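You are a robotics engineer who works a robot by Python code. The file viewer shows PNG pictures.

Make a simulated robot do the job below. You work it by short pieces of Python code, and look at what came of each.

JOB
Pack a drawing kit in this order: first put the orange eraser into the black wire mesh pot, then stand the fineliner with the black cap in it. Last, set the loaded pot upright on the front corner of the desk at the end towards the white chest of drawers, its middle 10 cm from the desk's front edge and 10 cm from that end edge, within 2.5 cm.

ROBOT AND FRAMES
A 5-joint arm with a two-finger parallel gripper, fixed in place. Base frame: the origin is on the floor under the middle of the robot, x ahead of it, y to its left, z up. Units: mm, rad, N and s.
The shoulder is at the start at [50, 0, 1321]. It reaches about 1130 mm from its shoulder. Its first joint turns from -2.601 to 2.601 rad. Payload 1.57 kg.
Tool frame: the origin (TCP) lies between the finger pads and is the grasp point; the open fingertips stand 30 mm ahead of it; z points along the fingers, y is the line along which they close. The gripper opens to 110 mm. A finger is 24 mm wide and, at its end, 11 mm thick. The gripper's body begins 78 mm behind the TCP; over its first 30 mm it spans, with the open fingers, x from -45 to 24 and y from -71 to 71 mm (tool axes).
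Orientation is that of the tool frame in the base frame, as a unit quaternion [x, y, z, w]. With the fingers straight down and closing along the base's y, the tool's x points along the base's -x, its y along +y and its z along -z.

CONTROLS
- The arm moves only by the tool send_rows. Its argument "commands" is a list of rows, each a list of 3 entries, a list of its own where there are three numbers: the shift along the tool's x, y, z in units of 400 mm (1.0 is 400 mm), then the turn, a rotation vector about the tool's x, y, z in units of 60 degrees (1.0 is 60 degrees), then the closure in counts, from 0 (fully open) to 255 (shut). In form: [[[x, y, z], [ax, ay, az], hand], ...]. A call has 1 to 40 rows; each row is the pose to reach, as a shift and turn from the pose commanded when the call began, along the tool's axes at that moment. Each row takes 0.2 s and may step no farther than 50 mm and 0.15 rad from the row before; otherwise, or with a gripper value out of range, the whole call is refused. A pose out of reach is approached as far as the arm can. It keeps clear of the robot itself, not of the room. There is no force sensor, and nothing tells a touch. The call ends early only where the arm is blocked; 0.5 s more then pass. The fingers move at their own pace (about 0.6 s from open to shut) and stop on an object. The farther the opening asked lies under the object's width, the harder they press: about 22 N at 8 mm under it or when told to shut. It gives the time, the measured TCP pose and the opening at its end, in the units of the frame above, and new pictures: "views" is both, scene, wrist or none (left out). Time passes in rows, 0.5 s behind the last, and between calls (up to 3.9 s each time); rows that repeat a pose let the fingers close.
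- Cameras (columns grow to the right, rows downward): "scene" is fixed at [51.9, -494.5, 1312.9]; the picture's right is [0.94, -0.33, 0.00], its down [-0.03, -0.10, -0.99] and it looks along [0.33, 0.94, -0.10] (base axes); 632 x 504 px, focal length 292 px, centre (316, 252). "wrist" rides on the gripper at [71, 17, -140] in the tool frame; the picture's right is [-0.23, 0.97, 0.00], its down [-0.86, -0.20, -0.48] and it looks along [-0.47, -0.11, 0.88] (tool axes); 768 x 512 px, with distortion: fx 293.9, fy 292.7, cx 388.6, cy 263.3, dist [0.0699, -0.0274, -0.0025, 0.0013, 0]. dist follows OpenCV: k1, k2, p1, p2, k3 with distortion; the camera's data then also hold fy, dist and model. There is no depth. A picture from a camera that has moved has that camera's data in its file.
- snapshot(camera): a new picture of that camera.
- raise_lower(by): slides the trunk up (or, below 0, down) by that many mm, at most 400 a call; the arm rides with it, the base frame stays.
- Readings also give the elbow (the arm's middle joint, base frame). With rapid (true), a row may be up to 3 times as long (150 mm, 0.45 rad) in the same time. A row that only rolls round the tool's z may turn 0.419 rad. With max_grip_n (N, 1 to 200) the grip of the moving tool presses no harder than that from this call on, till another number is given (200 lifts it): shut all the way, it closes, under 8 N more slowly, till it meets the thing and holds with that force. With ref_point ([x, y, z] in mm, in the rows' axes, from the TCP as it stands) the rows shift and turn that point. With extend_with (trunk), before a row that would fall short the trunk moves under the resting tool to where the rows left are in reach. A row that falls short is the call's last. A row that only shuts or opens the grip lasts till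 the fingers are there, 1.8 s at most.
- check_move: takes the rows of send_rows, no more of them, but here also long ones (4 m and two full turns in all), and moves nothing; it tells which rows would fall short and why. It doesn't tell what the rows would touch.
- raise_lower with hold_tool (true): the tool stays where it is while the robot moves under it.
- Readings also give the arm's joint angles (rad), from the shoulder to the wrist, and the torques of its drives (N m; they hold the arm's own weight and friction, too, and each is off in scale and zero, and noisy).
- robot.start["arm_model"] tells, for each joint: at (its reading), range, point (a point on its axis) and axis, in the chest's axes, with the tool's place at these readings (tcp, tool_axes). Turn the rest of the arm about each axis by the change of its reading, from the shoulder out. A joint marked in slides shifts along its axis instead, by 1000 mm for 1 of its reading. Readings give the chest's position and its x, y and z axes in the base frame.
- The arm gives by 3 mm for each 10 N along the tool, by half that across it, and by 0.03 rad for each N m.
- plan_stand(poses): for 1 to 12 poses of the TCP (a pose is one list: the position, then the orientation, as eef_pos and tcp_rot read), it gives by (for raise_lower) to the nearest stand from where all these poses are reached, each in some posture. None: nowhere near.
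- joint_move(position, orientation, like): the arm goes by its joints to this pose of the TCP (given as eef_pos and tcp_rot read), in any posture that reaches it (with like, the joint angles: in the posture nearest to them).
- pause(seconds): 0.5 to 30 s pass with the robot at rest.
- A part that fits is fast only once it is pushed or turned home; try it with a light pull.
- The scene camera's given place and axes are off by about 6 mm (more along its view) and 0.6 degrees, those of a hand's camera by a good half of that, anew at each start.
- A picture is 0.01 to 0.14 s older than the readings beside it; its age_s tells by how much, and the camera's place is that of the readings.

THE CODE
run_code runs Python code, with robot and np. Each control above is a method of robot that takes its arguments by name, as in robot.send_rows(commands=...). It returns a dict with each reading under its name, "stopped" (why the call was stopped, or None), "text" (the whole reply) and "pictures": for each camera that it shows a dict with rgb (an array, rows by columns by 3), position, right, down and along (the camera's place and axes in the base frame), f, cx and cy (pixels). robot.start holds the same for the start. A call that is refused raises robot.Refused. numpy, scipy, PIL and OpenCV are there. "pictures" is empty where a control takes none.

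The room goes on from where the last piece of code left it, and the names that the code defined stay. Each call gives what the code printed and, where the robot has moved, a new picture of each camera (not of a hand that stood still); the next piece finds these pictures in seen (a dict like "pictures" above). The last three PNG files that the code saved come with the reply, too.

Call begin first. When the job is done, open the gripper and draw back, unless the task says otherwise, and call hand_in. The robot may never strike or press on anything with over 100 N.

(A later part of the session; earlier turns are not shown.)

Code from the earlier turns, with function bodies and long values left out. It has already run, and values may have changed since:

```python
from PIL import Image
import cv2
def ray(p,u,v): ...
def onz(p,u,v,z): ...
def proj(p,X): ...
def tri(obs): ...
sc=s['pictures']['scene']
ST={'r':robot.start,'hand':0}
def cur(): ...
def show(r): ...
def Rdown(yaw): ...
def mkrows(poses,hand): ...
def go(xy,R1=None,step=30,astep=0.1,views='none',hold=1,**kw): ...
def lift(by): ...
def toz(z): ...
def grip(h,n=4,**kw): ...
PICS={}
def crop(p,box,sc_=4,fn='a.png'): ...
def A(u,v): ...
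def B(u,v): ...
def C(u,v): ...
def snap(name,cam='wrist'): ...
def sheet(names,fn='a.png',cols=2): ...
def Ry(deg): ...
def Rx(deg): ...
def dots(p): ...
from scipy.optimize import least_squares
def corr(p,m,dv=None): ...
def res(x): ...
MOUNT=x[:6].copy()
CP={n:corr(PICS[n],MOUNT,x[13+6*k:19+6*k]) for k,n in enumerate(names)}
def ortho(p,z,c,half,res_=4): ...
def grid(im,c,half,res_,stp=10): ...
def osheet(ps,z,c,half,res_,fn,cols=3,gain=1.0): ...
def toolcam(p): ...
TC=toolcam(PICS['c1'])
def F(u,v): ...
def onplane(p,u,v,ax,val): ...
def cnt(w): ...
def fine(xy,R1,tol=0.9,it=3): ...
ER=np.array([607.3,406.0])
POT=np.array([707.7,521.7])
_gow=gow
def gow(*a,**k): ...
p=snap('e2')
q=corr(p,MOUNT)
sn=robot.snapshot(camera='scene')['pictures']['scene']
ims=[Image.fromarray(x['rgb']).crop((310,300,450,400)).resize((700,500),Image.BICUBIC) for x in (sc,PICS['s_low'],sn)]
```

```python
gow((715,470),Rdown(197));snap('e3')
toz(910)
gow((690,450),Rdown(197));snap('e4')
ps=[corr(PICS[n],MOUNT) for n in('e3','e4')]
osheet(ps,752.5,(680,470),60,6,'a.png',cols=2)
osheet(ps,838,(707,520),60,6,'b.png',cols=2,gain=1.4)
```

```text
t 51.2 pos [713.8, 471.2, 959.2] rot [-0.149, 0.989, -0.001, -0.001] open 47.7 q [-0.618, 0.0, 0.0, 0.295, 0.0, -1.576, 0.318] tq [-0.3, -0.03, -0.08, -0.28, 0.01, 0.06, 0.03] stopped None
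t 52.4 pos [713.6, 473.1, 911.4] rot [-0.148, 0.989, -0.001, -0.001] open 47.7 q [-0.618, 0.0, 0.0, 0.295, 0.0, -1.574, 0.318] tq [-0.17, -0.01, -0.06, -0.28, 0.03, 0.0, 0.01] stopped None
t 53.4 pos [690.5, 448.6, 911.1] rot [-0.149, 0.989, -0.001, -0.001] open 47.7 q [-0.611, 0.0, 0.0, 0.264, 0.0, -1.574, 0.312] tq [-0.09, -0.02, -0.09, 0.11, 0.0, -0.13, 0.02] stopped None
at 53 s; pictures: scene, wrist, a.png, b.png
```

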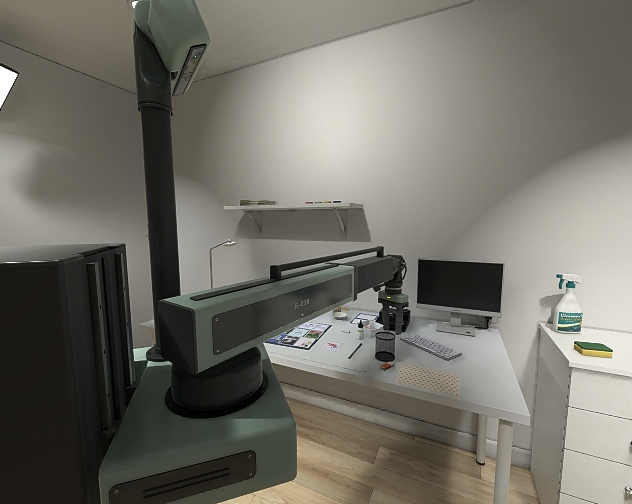

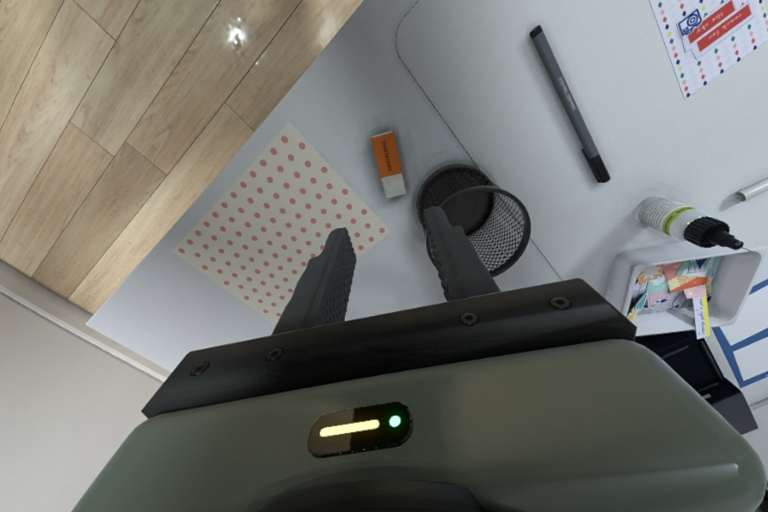

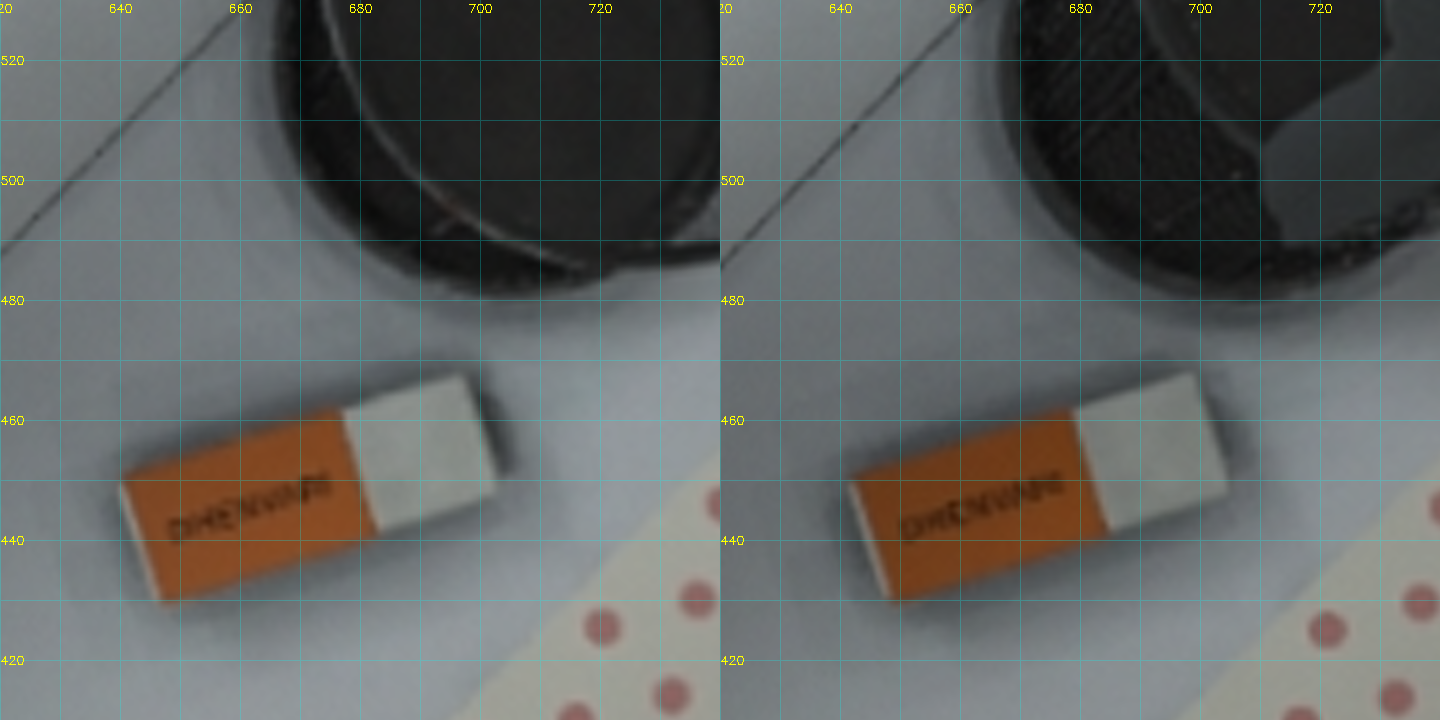

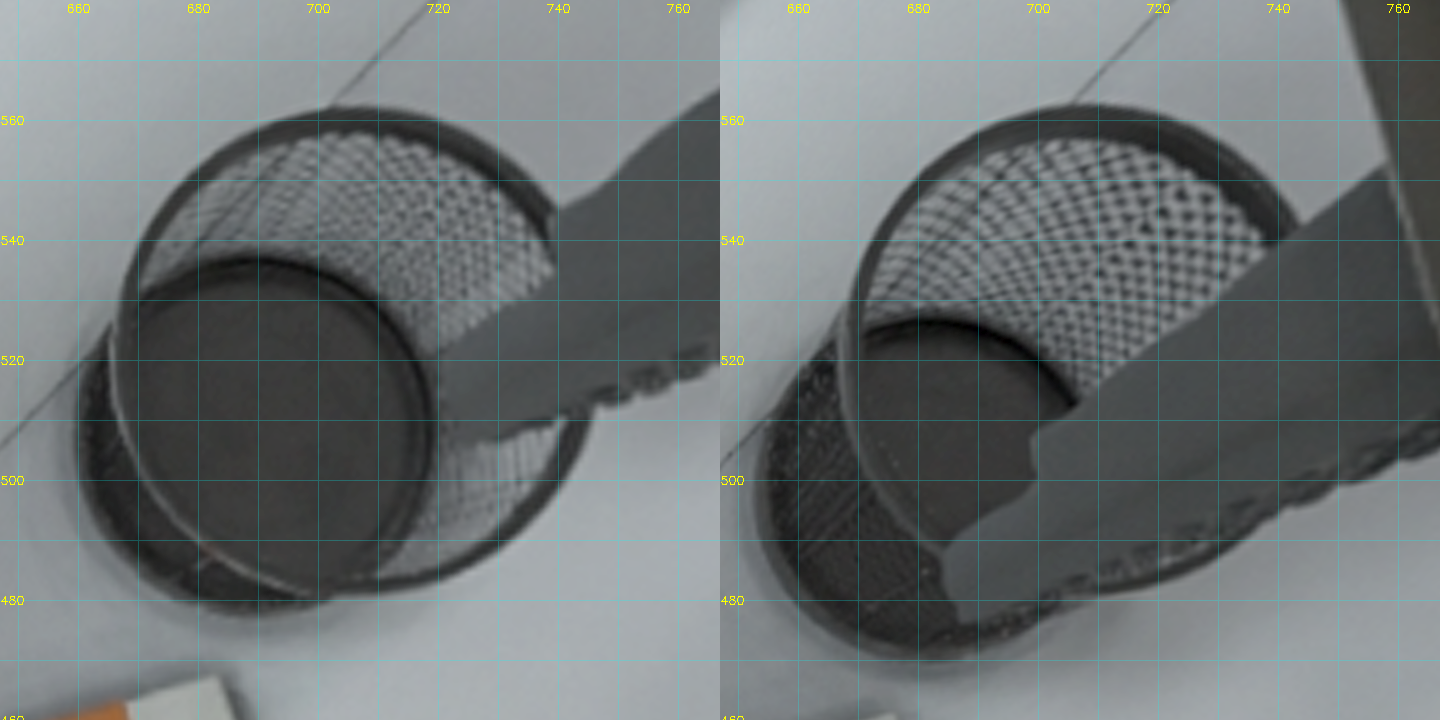

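```python
ER=np.array([672.5,449.2])
ST['hand']=cnt(38)
gow(ER,Rdown(197.5));fine(ER,Rdown(197.5))
toz(800)
p=snap('e5');q=corr(p,MOUNT)
osheet([q],752.5,(680,460),50,7,'a.png',cols=1)
crop(p,(290,150,510,330),5,'b.png')
```

```text
t 54.1 pos [672.8, 448.7, 911.0] rot [-0.153, 0.988, 0.002, 0.0] open 38.1 q [-0.623, 0.0, 0.0, 0.246, 0.003, -1.567, 0.316] tq [0.58, -0.02, -0.08, 0.23, 0.07, -0.1, -0.02] stopped None
t 55.9 pos [673.0, 448.8, 798.4] rot [-0.153, 0.988, 0.002, 0.0] open 38.1 q [-0.623, 0.0, 0.0, 0.246, 0.003, -1.567, 0.316] tq [0.18, 0.01, -0.07, -0.32, 0.02, -0.02, 0.0] stopped None
at 56 s; pictures: scene, wrist, a.png, b.png
```

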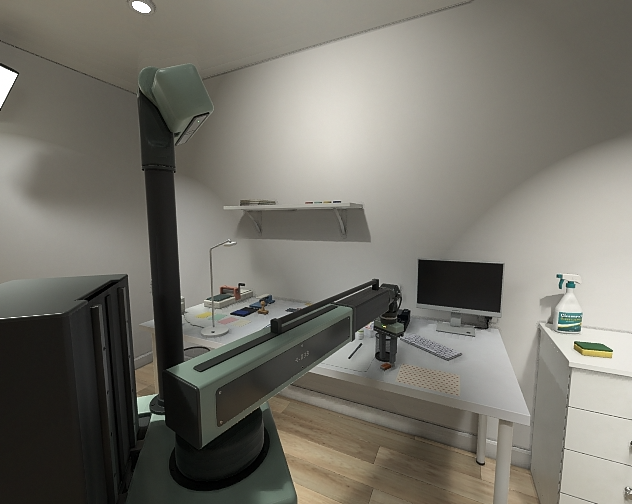

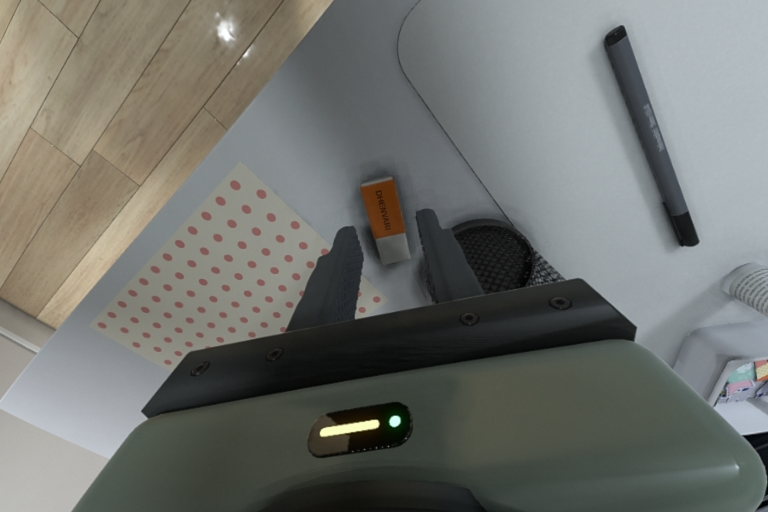

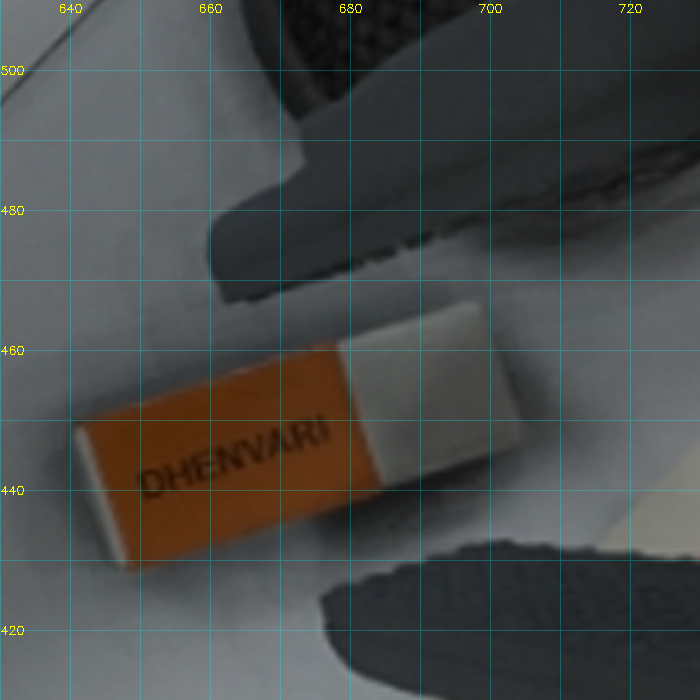

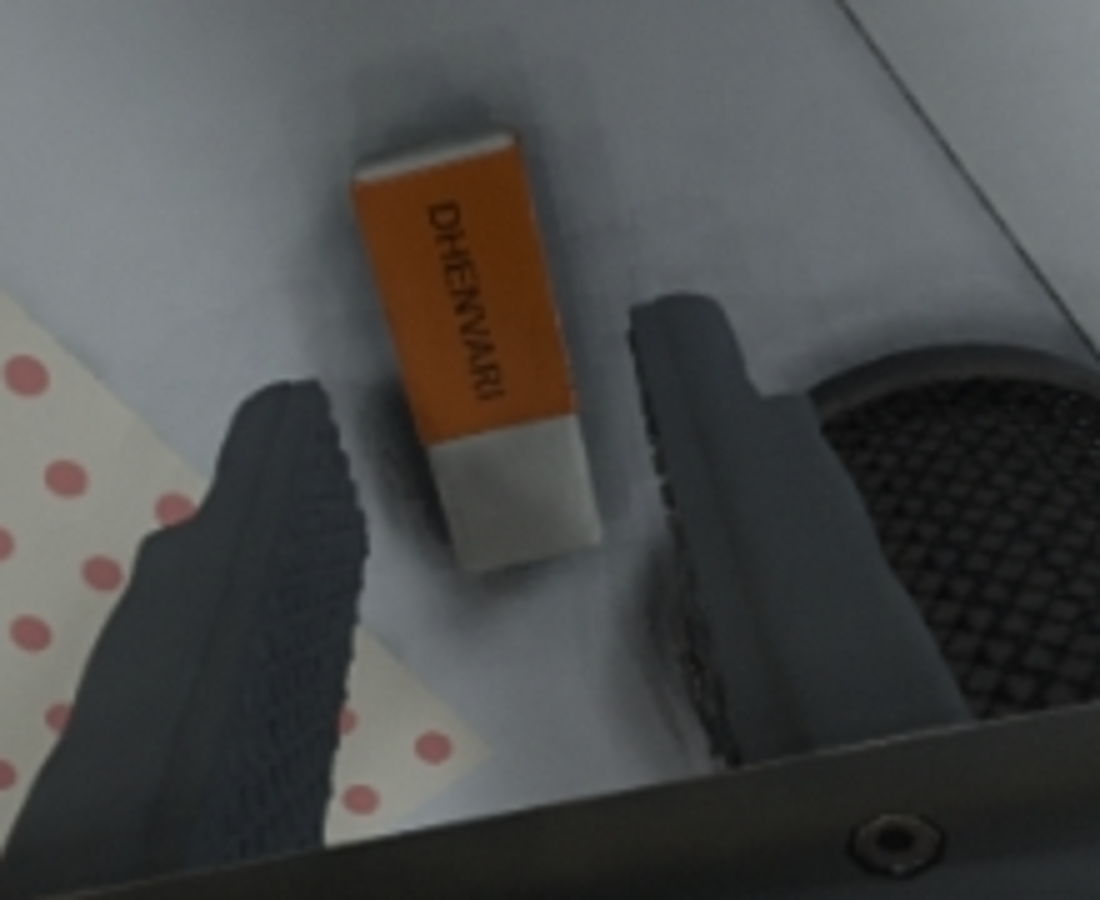

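```python
lift(-26)
p=snap('e6')
grip(255,n=8,max_grip_n=14)
p=snap('e7')
lift(25)
p=snap('e8')
def crops(names,box,s_,fn='a.png'):
    ims=[np.array(Image.fromarray(PICS[n]['rgb']).crop(box).resize((int((box[2]-box[0])*s_),int((box[3]-box[1])*s_)),Image.BICUBIC)) for n in names]
    Image.fromarray(np.hstack(ims)).save(fn)
crops(['e6','e7','e8'],(310,160,480,330),3.2)
```

```text
t 56.9 pos [673.5, 449.0, 774.6] rot [-0.153, 0.988, 0.002, 0.0] open 38.1 q [-0.623, 0.0, 0.0, 0.246, 0.003, -1.567, 0.316] tq [0.05, -0.01, -0.09, -0.31, 0.04, -0.01, 0.01] stopped None
t 59.4 pos [673.6, 449.1, 774.7] rot [-0.153, 0.988, 0.002, 0.0] open 21.7 q [-0.623, 0.0, 0.0, 0.248, 0.003, -1.567, 0.316] tq [0.16, -0.03, -0.1, -0.26, 0.02, -0.02, 0.01] stopped None
t 60.4 pos [672.4, 450.1, 798.6] rot [-0.153, 0.988, 0.002, 0.0] open 21.7 q [-0.623, 0.0, 0.0, 0.246, 0.005, -1.567, 0.316] tq [0.31, -0.03, -0.09, 0.22, 0.01, -0.04, 0.01] stopped None
at 60 s; pictures: scene, wrist, a.png
```

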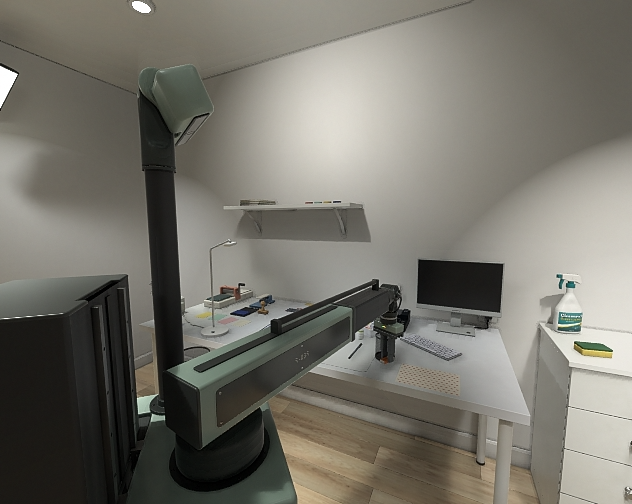

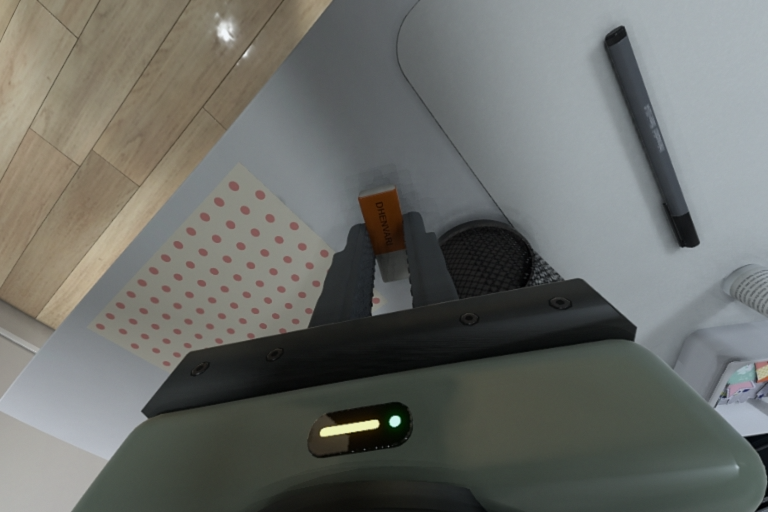

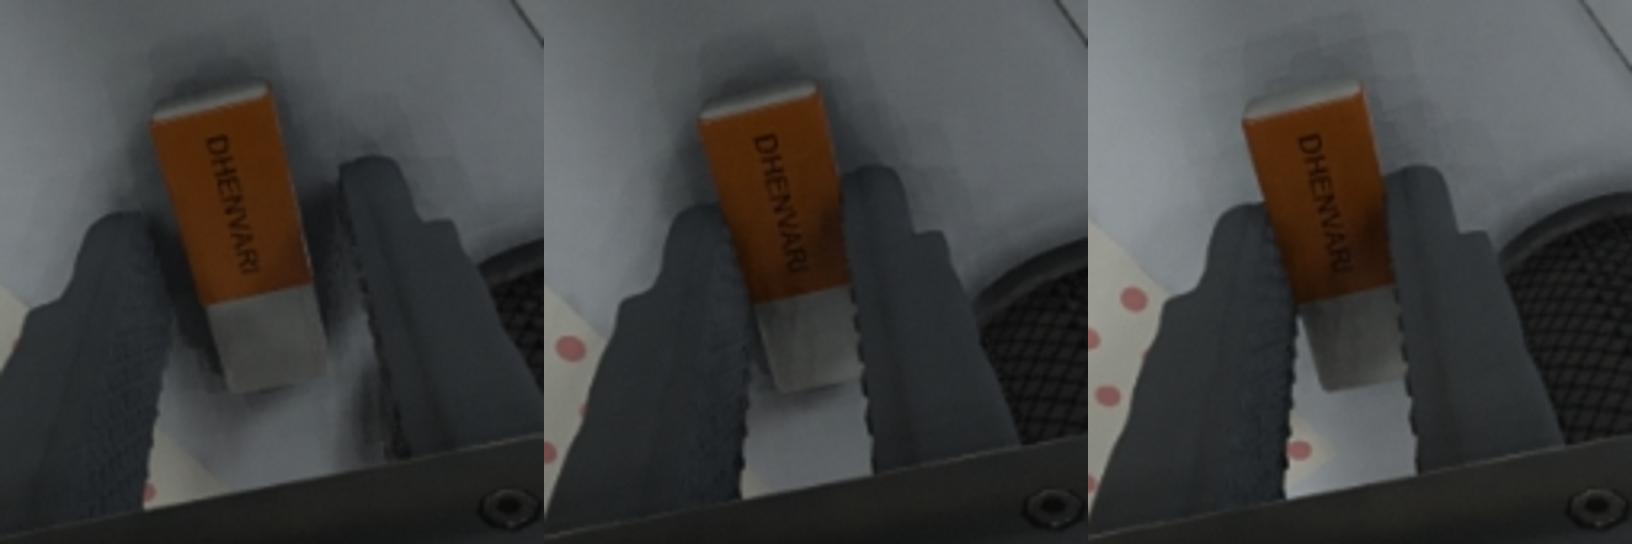

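```python
toz(890)
gow(POT,Rdown(128.4),astep=0.08);fine(POT,Rdown(128.4))
p=snap('e9');q=corr(p,MOUNT)
osheet([q],838,(707,520),60,6,'a.png',cols=1,gain=1.4)
# eraser in tool frame
osheet([q],cur()[0][2]-22,(707,520),60,6,'b.png',cols=1,gain=1.4)
```

```text
t 62.0 pos [672.8, 448.0, 890.9] rot [-0.153, 0.988, 0.002, 0.0] open 21.7 q [-0.623, 0.0, 0.0, 0.246, 0.003, -1.567, 0.316] tq [0.02, -0.01, -0.08, 0.14, 0.02, -0.02, 0.01] stopped None
t 65.8 pos [707.0, 524.0, 891.0] rot [0.434, 0.901, 0.003, -0.003] open 21.7 q [-0.67, 0.0, 0.0, 0.319, 0.007, -1.569, 1.569] tq [0.4, -0.02, -0.08, 0.05, 0.11, 0.08, -0.01] stopped None
t 66.5 pos [708.5, 520.3, 889.5] rot [0.434, 0.901, -0.001, 0.001] open 21.7 q [-0.672, 0.0, 0.0, 0.319, -0.005, -1.573, 1.571] tq [0.37, -0.01, -0.07, 0.29, 0.0, -0.02, -0.01] stopped None
t 67.2 pos [707.2, 522.9, 890.0] rot [0.439, 0.899, -0.002, 0.002] open 21.7 q [-0.674, 0.0, 0.0, 0.319, -0.005, -1.573, 1.581] tq [0.2, -0.02, -0.08, -0.25, 0.05, 0.03, -0.01] stopped None
t 67.9 pos [707.8, 521.3, 890.4] rot [0.435, 0.901, -0.003, -0.002] open 21.7 q [-0.668, 0.0, 0.0, 0.321, 0.002, -1.578, 1.567] tq [-0.33, -0.01, -0.09, -0.25, 0.0, 0.04, 0.04] stopped None
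at 68 s; pictures: scene, wrist, a.png, b.png
```

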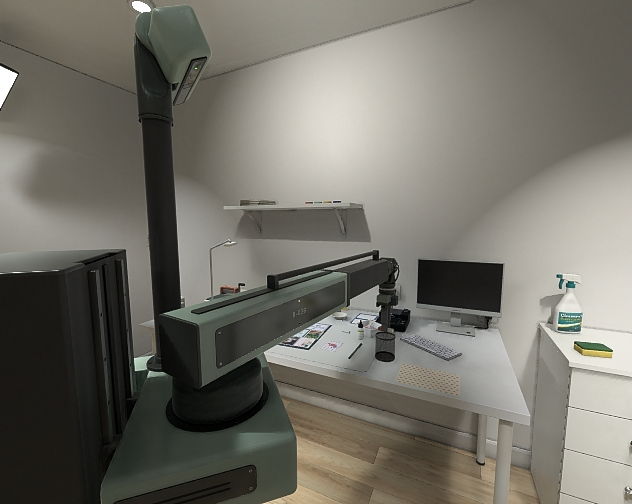

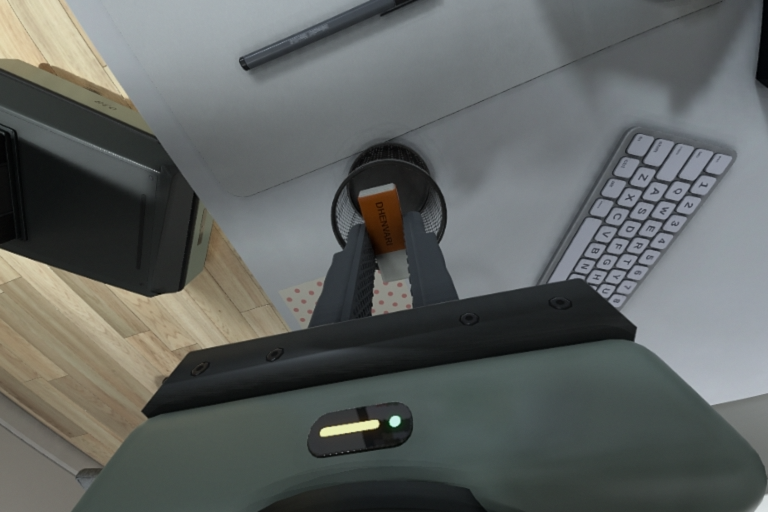

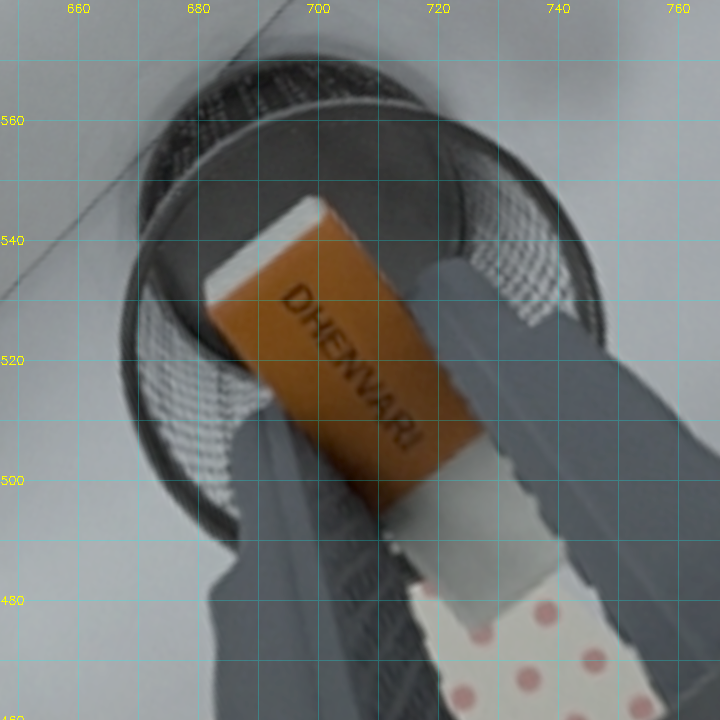

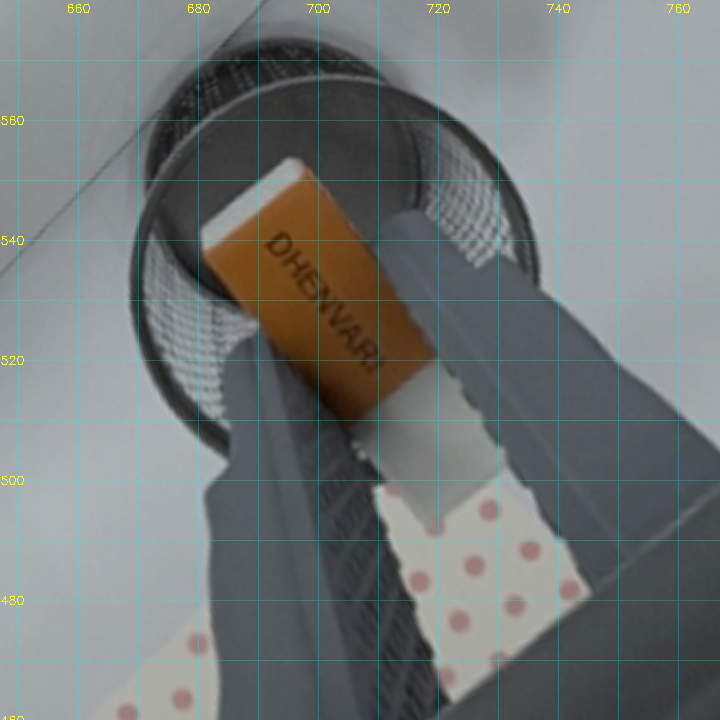

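```python
lift(-30)
p=snap('e10');q=corr(p,MOUNT)
osheet([q],838,(707,520),60,6,'a.png',cols=1,gain=1.4)
```

```text
t 68.9 pos [708.4, 521.7, 861.4] rot [0.434, 0.901, -0.002, -0.001] open 21.7 q [-0.668, 0.0, 0.0, 0.321, 0.002, -1.576, 1.569] tq [0.24, -0.01, -0.08, 0.12, 0.02, 0.01, 0.01] stopped None
at 69 s; pictures: scene, wrist, a.png
```

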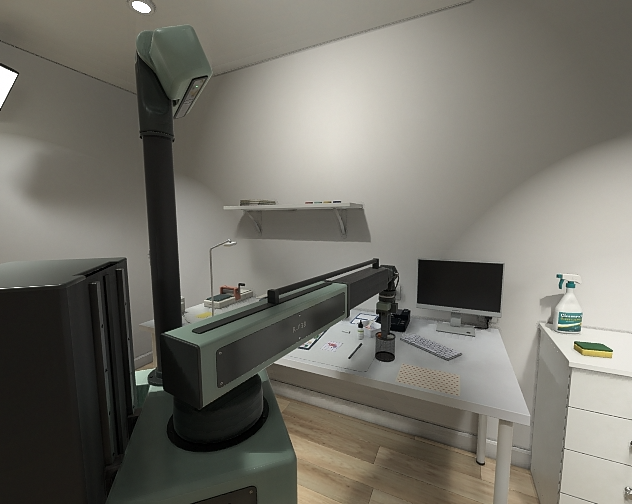

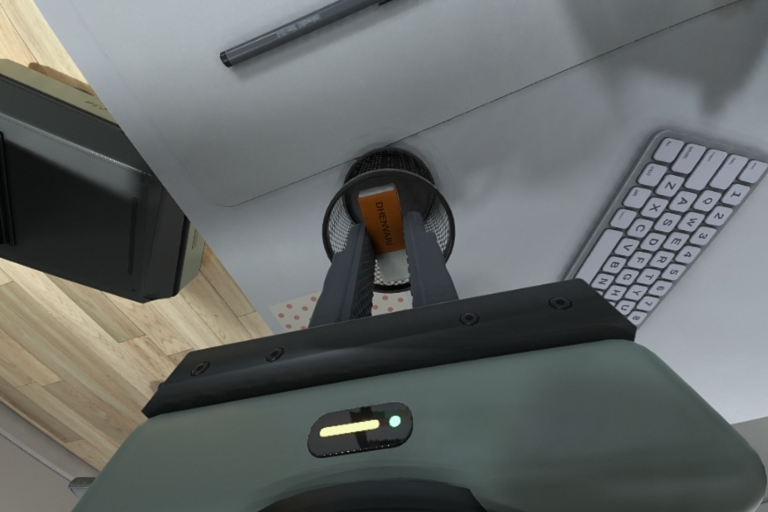

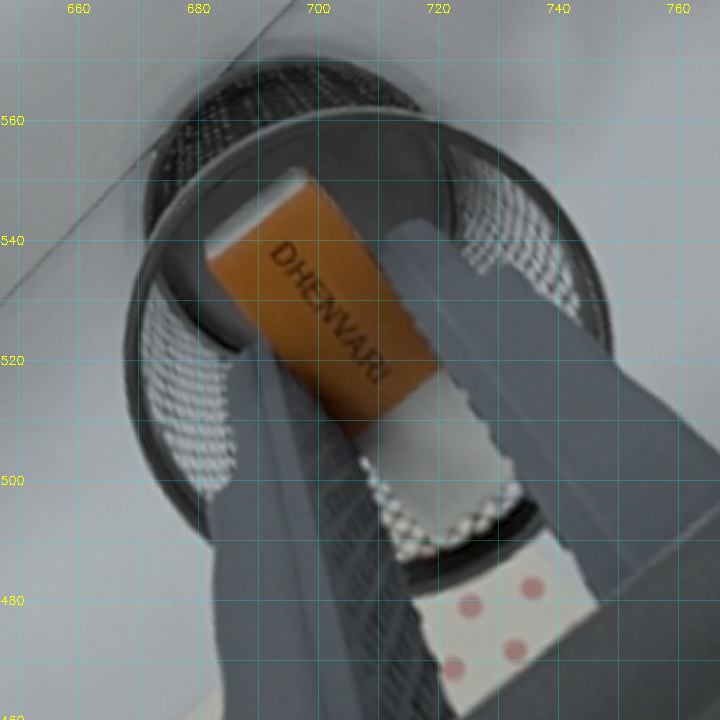

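```python
lift(-55);snap('e11')
lift(-24);snap('e12')
crops(['e10','e11','e12'],(270,130,510,340),2.4)
```

```text
t 69.9 pos [708.5, 521.3, 804.0] rot [0.434, 0.901, -0.003, -0.003] open 21.7 q [-0.668, 0.0, 0.0, 0.321, 0.002, -1.576, 1.569] tq [0.32, -0.02, -0.09, 0.11, 0.08, -0.08, -0.01] stopped None
t 70.9 pos [708.8, 521.3, 780.9] rot [0.435, 0.901, -0.002, -0.001] open 21.7 q [-0.668, 0.0, 0.0, 0.321, 0.002, -1.576, 1.569] tq [0.31, -0.03, -0.08, -0.26, 0.02, 0.02, 0.01] stopped None
at 71 s; pictures: scene, wrist, a.png
```

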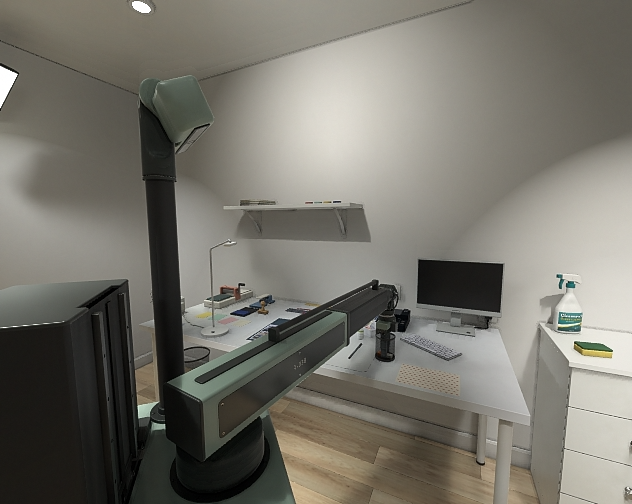

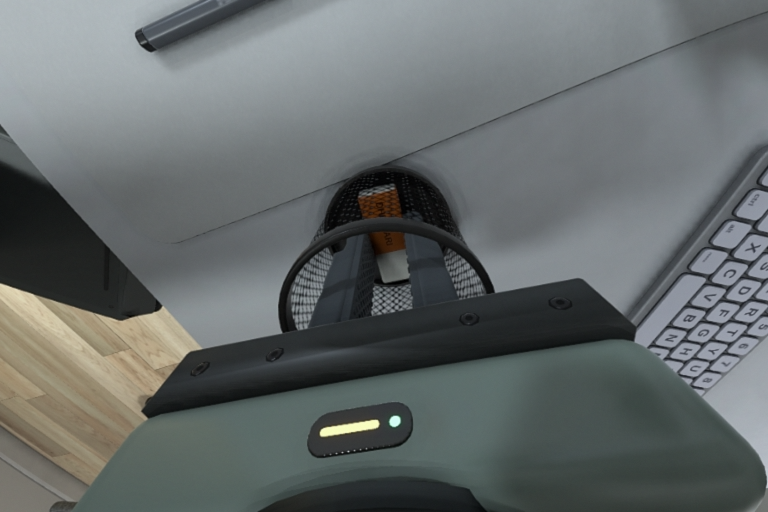

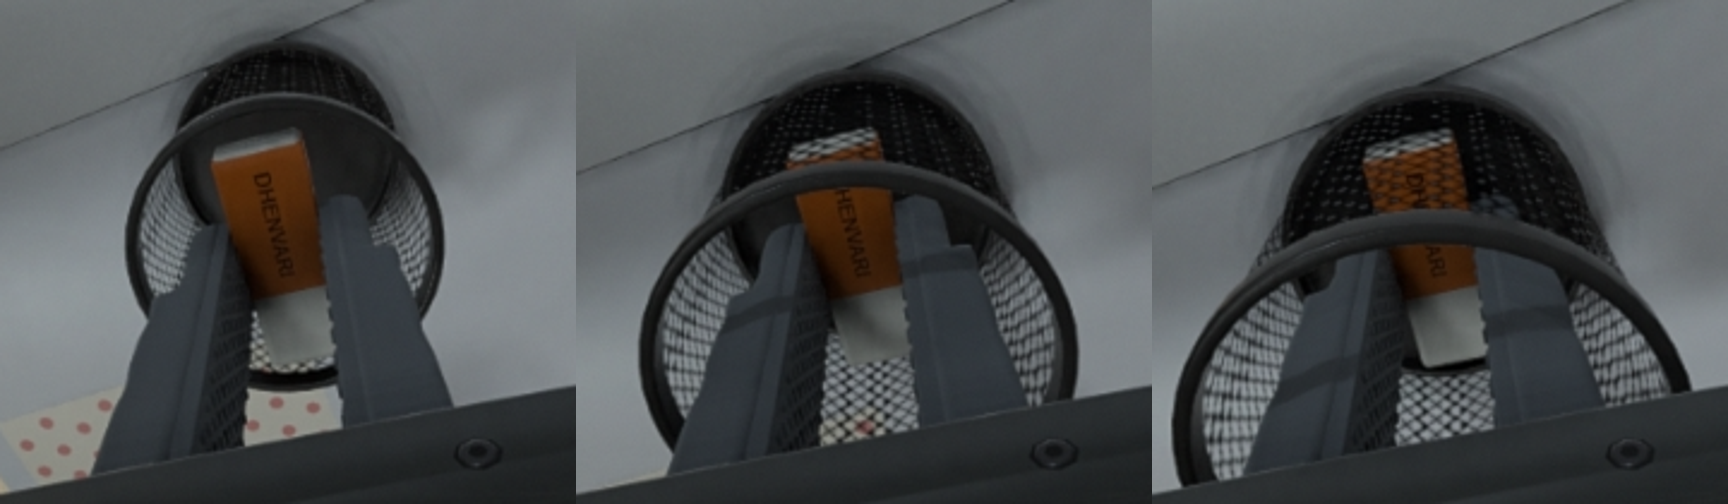

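```python
lift(-4.5);snap('e13')
grip(cnt(28),n=5);snap('e14')
lift(40);snap('e15')
toz(930);snap('e16')
crops(['e13','e14','e15','e16'],(290,130,490,330),2.2)
```

```text
t 71.5 pos [708.5, 520.3, 777.6] rot [0.434, 0.901, -0.001, -0.001] open 21.7 q [-0.668, 0.0, 0.0, 0.321, 0.0, -1.574, 1.569] tq [0.12, -0.02, -0.06, -1.13, 0.06, -0.27, 0.0] stopped None
t 73.0 pos [708.3, 520.2, 776.5] rot [0.434, 0.901, -0.001, -0.001] open 28.4 q [-0.668, 0.0, 0.0, 0.319, 0.0, -1.574, 1.569] tq [0.08, -0.02, -0.07, -0.27, 0.02, -0.01, 0.02] stopped None
t 73.9 pos [709.0, 520.7, 817.0] rot [0.434, 0.901, -0.001, -0.001] open 28.4 q [-0.668, 0.0, 0.0, 0.319, 0.0, -1.574, 1.569] tq [-0.34, -0.02, -0.07, -0.15, -0.06, 0.0, 0.02] stopped None
t 75.8 pos [708.3, 520.6, 929.3] rot [0.434, 0.901, -0.001, -0.001] open 28.4 q [-0.67, 0.0, 0.0, 0.319, 0.0, -1.574, 1.569] tq [-0.28, -0.02, -0.09, 0.13, 0.01, -0.03, 0.01] stopped None
at 76 s; pictures: scene, wrist, a.png
```

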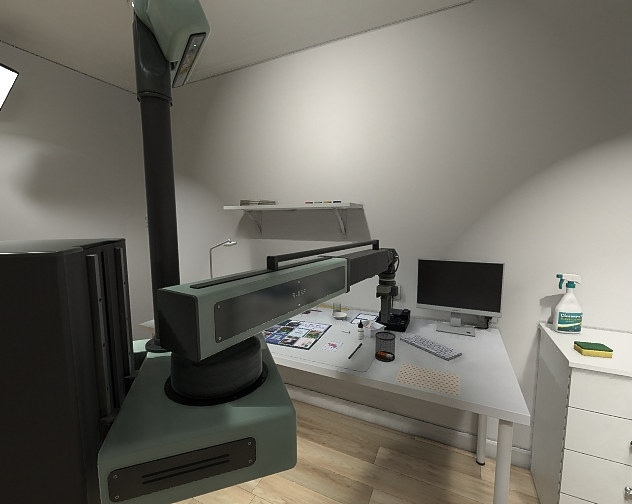

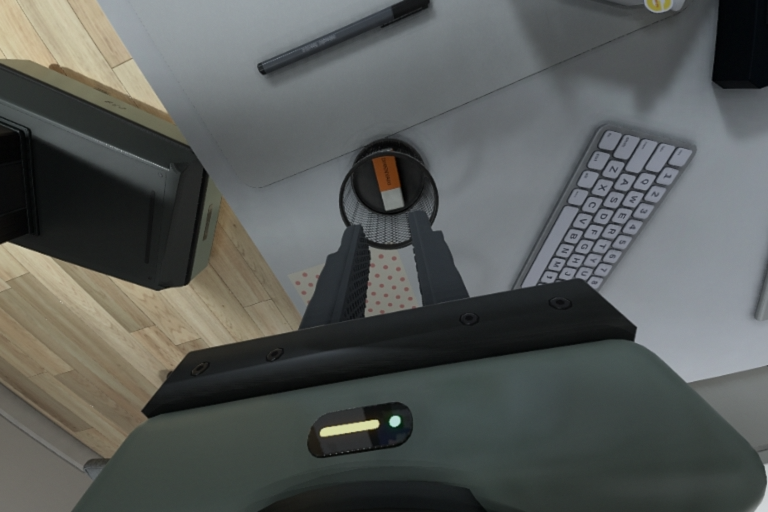

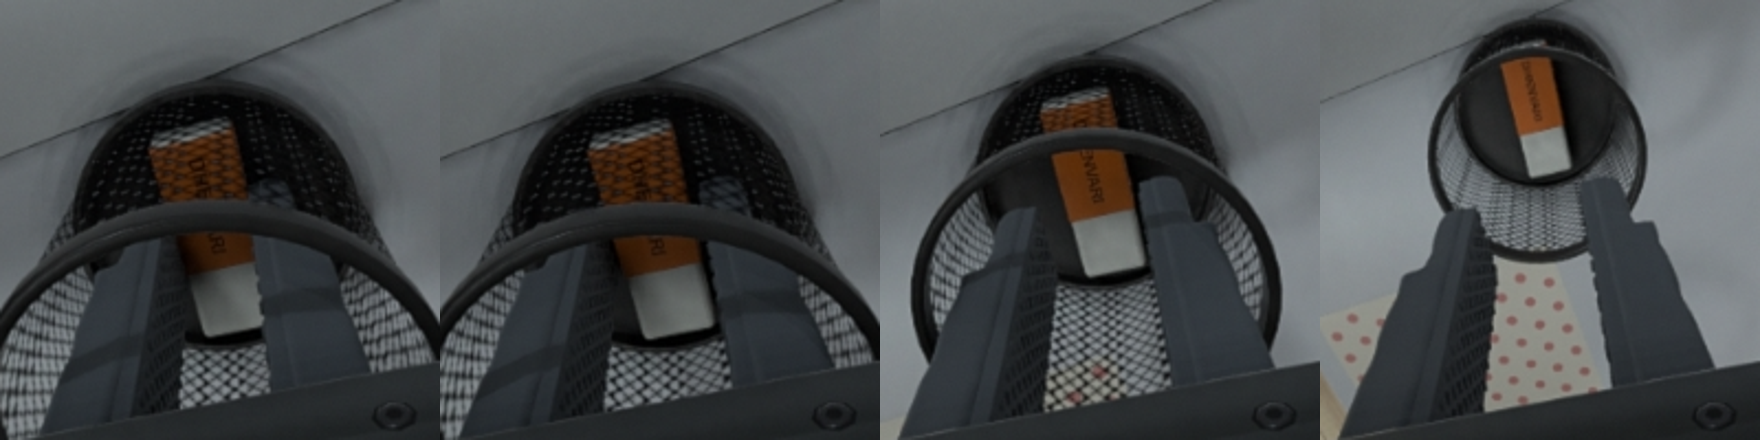

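```python
print('glue top',tri([(CP['w1'],240+1135/3.5,372/3.5),(CP['c1'],686,202)]),'base',onz(CP['c1'],613,182,745))
ST['hand']=cnt(34)
PG=np.array([648.6,641.1])
gow(PG,Rdown(223.3));fine(PG,Rdown(223.3),tol=1.3)
p=snap('p1');q=corr(p,MOUNT)
osheet([q],747.5,(625,620),85,6,'a.png',cols=1,gain=1.4)
```

```text
glue top (array([702.418, 731.304, 836.124]), [0.769647789914486, 0.7696477899145873]) base [705.25  725.828 745.   ]
t 79.6 pos [647.7, 641.8, 929.5] rot [-0.368, 0.93, -0.001, -0.002] open 34.6 q [-0.82, 0.0, 0.0, 0.358, 0.0, -1.574, 0.065] tq [-0.42, -0.02, -0.08, 0.24, 0.08, -0.03, 0.06] stopped None
at 80 s; pictures: scene, wrist, a.png
```

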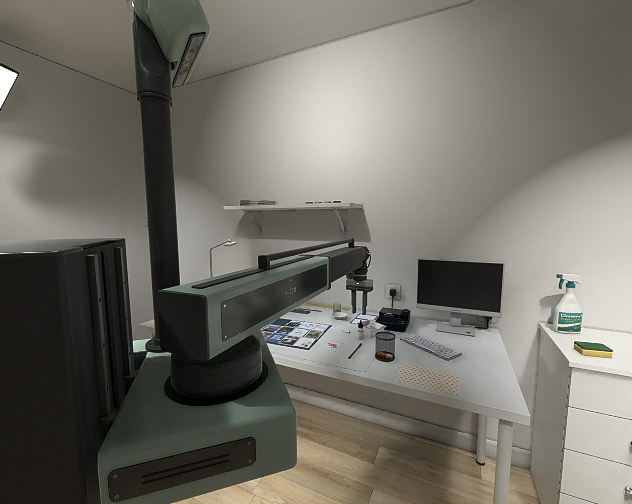

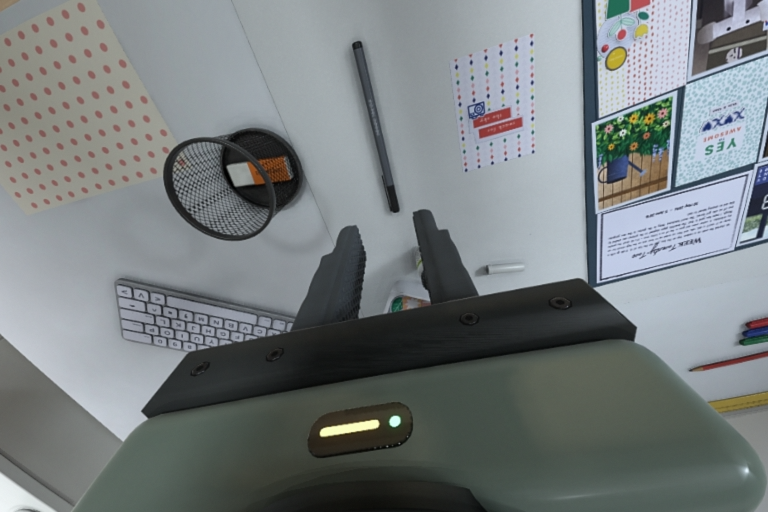

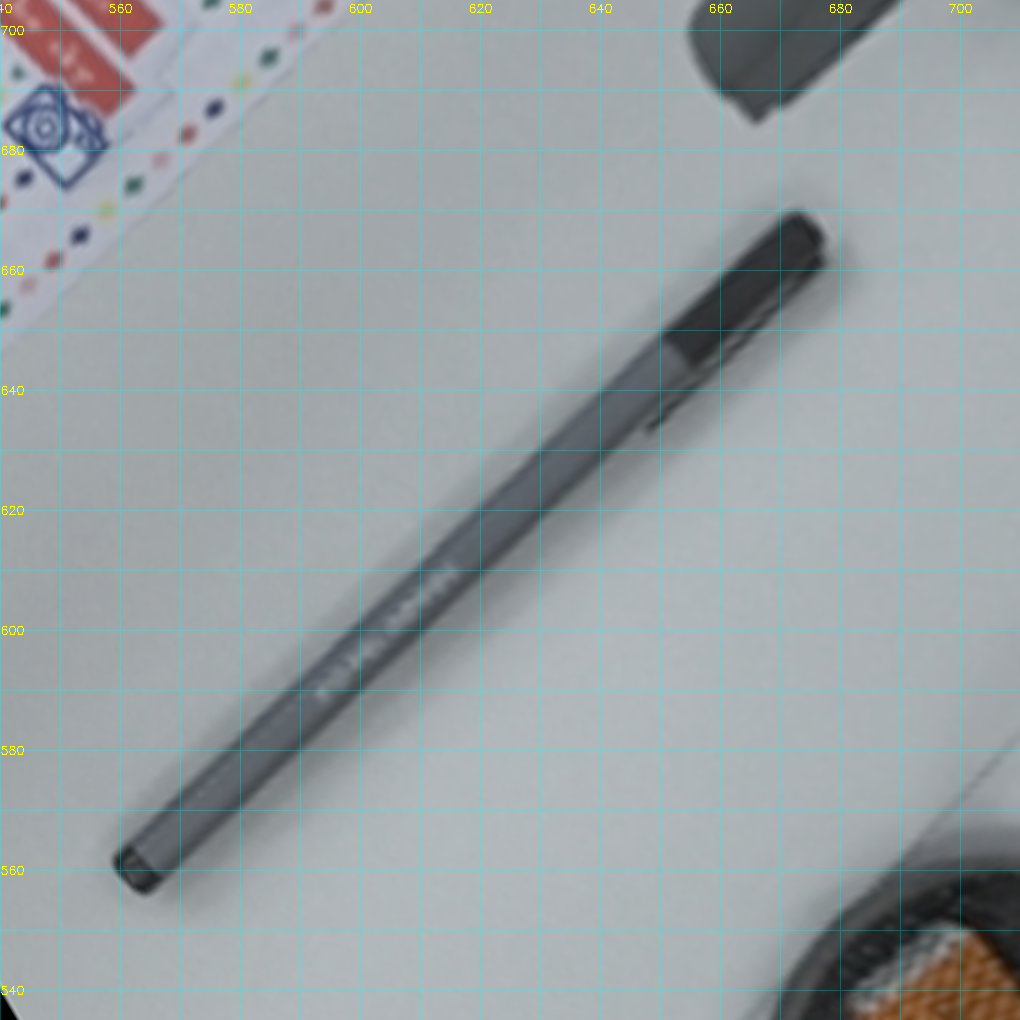

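```python
PG=np.array([633.8,627.8])
ST['hand']=cnt(26)
gow(PG,Rdown(223.7));fine(PG,Rdown(223.7),tol=1.2)
toz(786)
p=snap('p2');q=corr(p,MOUNT)
osheet([q],747,(625,620),70,6,'a.png',cols=1,gain=1.2)
crop(p,(310,160,470,300),6,'b.png')
```

```text
t 80.4 pos [633.8, 628.2, 930.5] rot [-0.372, 0.928, 0.004, 0.002] open 28.4 q [-0.82, 0.0, 0.0, 0.335, 0.003, -1.564, 0.056] tq [0.14, 0.0, -0.07, 0.17, 0.01, -0.11, 0.04] stopped None
t 81.6 pos [633.3, 627.5, 929.8] rot [-0.372, 0.928, -0.004, 0.001] open 26.4 q [-0.824, 0.0, 0.0, 0.337, -0.007, -1.571, 0.059] tq [-0.16, -0.02, -0.06, -0.31, 0.0, -0.04, 0.0] stopped None
t 82.3 pos [633.6, 627.4, 929.8] rot [-0.372, 0.928, 0.0, -0.002] open 26.4 q [-0.82, 0.0, 0.0, 0.337, 0.0, -1.574, 0.058] tq [-0.04, -0.05, -0.06, -0.2, 0.01, -0.01, 0.01] stopped None
t 84.3 pos [634.3, 627.4, 784.8] rot [-0.372, 0.928, 0.0, -0.002] open 26.4 q [-0.82, 0.0, 0.0, 0.339, 0.002, -1.574, 0.058] tq [-0.29, -0.01, -0.07, -0.05, -0.04, -0.09, 0.03] stopped None
at 84 s; pictures: scene, wrist, a.png, b.png
```

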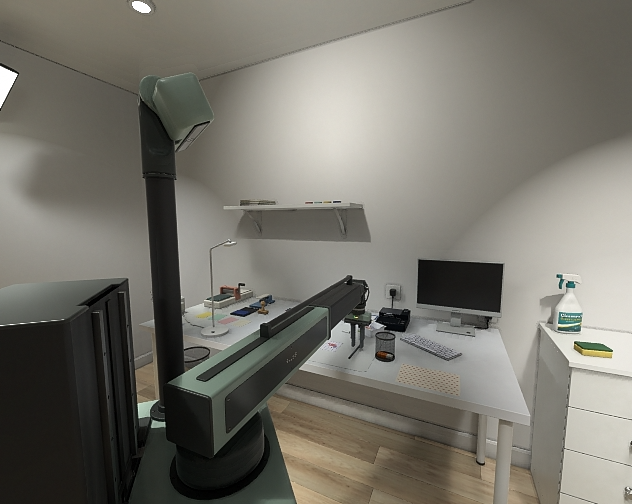

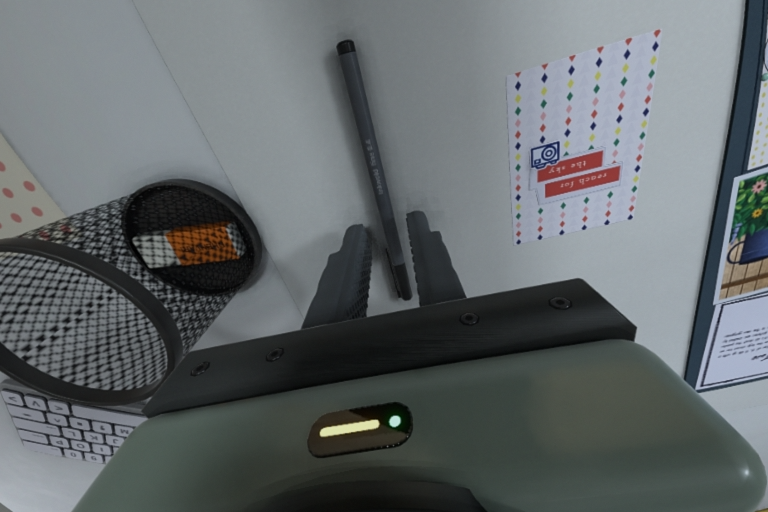

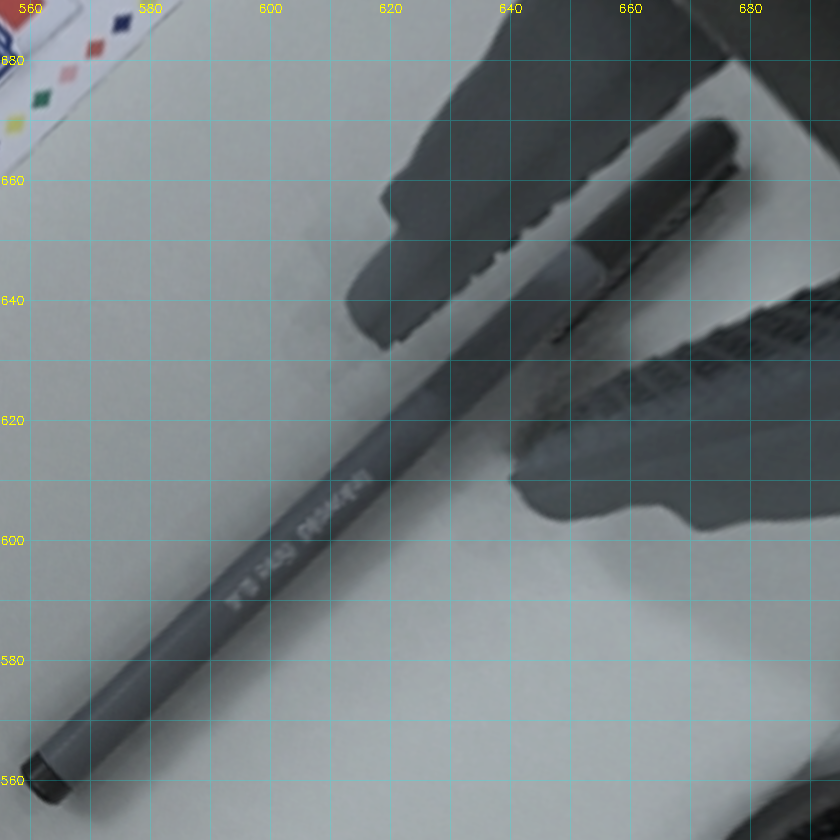

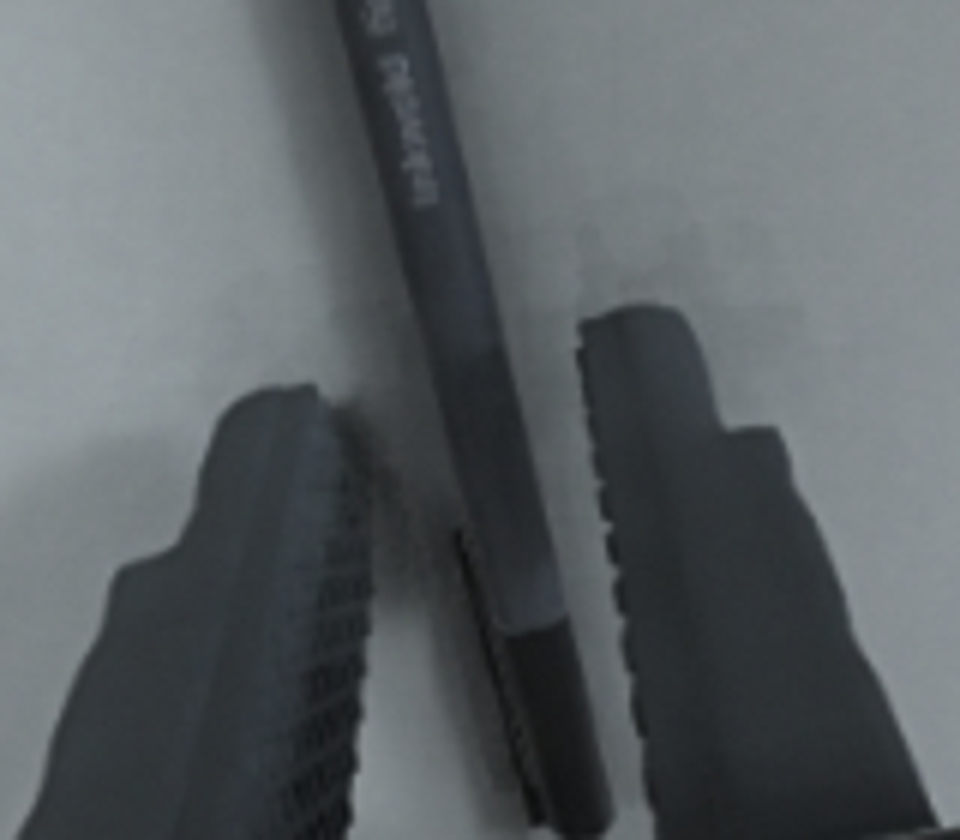

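```python
def camshift(p0,p1,zpl=742.5):
    q=corr(p0,MOUNT)
    g0=cv2.cvtColor(p0['rgb'],cv2.COLOR_RGB2GRAY);g1=cv2.cvtColor(p1['rgb'],cv2.COLOR_RGB2GRAY)
    m=np.zeros_like(g0);m[30:250,500:665]=255;m[180:380,715:760]=255;m[150:230,5:50]=255
    f0=cv2.goodFeaturesToTrack(g0,200,0.03,5,mask=m)
    f1,st,_=cv2.calcOpticalFlowPyrLK(g0,g1,f0,None,winSize=(15,15),maxLevel=3)
    f0=f0[st[:,0]==1,0];f1=f1[st[:,0]==1,0]
    X=np.array([onz(q,*u,zpl) for u in f0])
    fit=least_squares(lambda d:np.r_[(proj(corr(p0,MOUNT,d),X)-f1).ravel(),d[3:]/0.002],np.zeros(6),loss='soft_l1',f_scale=0.3)
    return fit.x[:3],np.degrees(fit.x[3:])
prev=PICS['p2']
for k,dz in enumerate([-9,-3,-2]):
    r=lift(dz);p=snap('p3_%d'%k);print(dz,'chest',r['chest position'],camshift(prev,p));prev=p
crop(p,(310,160,470,300),6,'b.png')
```

```text
t 85.0 pos [634.9, 627.3, 776.9] rot [-0.372, 0.928, 0.0, -0.002] open 26.4 q [-0.82, 0.0, 0.0, 0.339, 0.0, -1.574, 0.058] tq [-0.06, -0.02, -0.06, 0.18, 0.01, -0.04, 0.01] stopped None
-9 chest [-0.1, 0.2, 1014.7] (array([ 0.298, -0.053, -8.732]), array([0.024, 0.11 , 0.018]))
t 85.6 pos [634.8, 627.6, 772.3] rot [-0.372, 0.928, 0.0, -0.002] open 26.4 q [-0.82, 0.0, 0.0, 0.339, 0.0, -1.574, 0.058] tq [0.07, -0.01, -0.07, 0.25, 0.0, -0.04, 0.01] stopped None
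-3 chest [0.8, -0.4, 1012.0] (array([ 0.008,  0.032, -3.61 ]), array([ 0.044,  0.052, -0.042]))
t 86.3 pos [633.4, 627.3, 771.5] rot [-0.372, 0.928, 0.0, -0.002] open 26.4 q [-0.82, 0.0, 0.0, 0.339, 0.0, -1.574, 0.058] tq [0.13, -0.01, -0.09, -0.17, 0.03, -0.02, 0.01] stopped None
-2 chest [0.9, 1.0, 1009.2] (array([ 2.485, -5.597, -6.023]), array([ 1.255, -0.003,  0.464]))
at 86 s; pictures: scene, wrist, b.png
```

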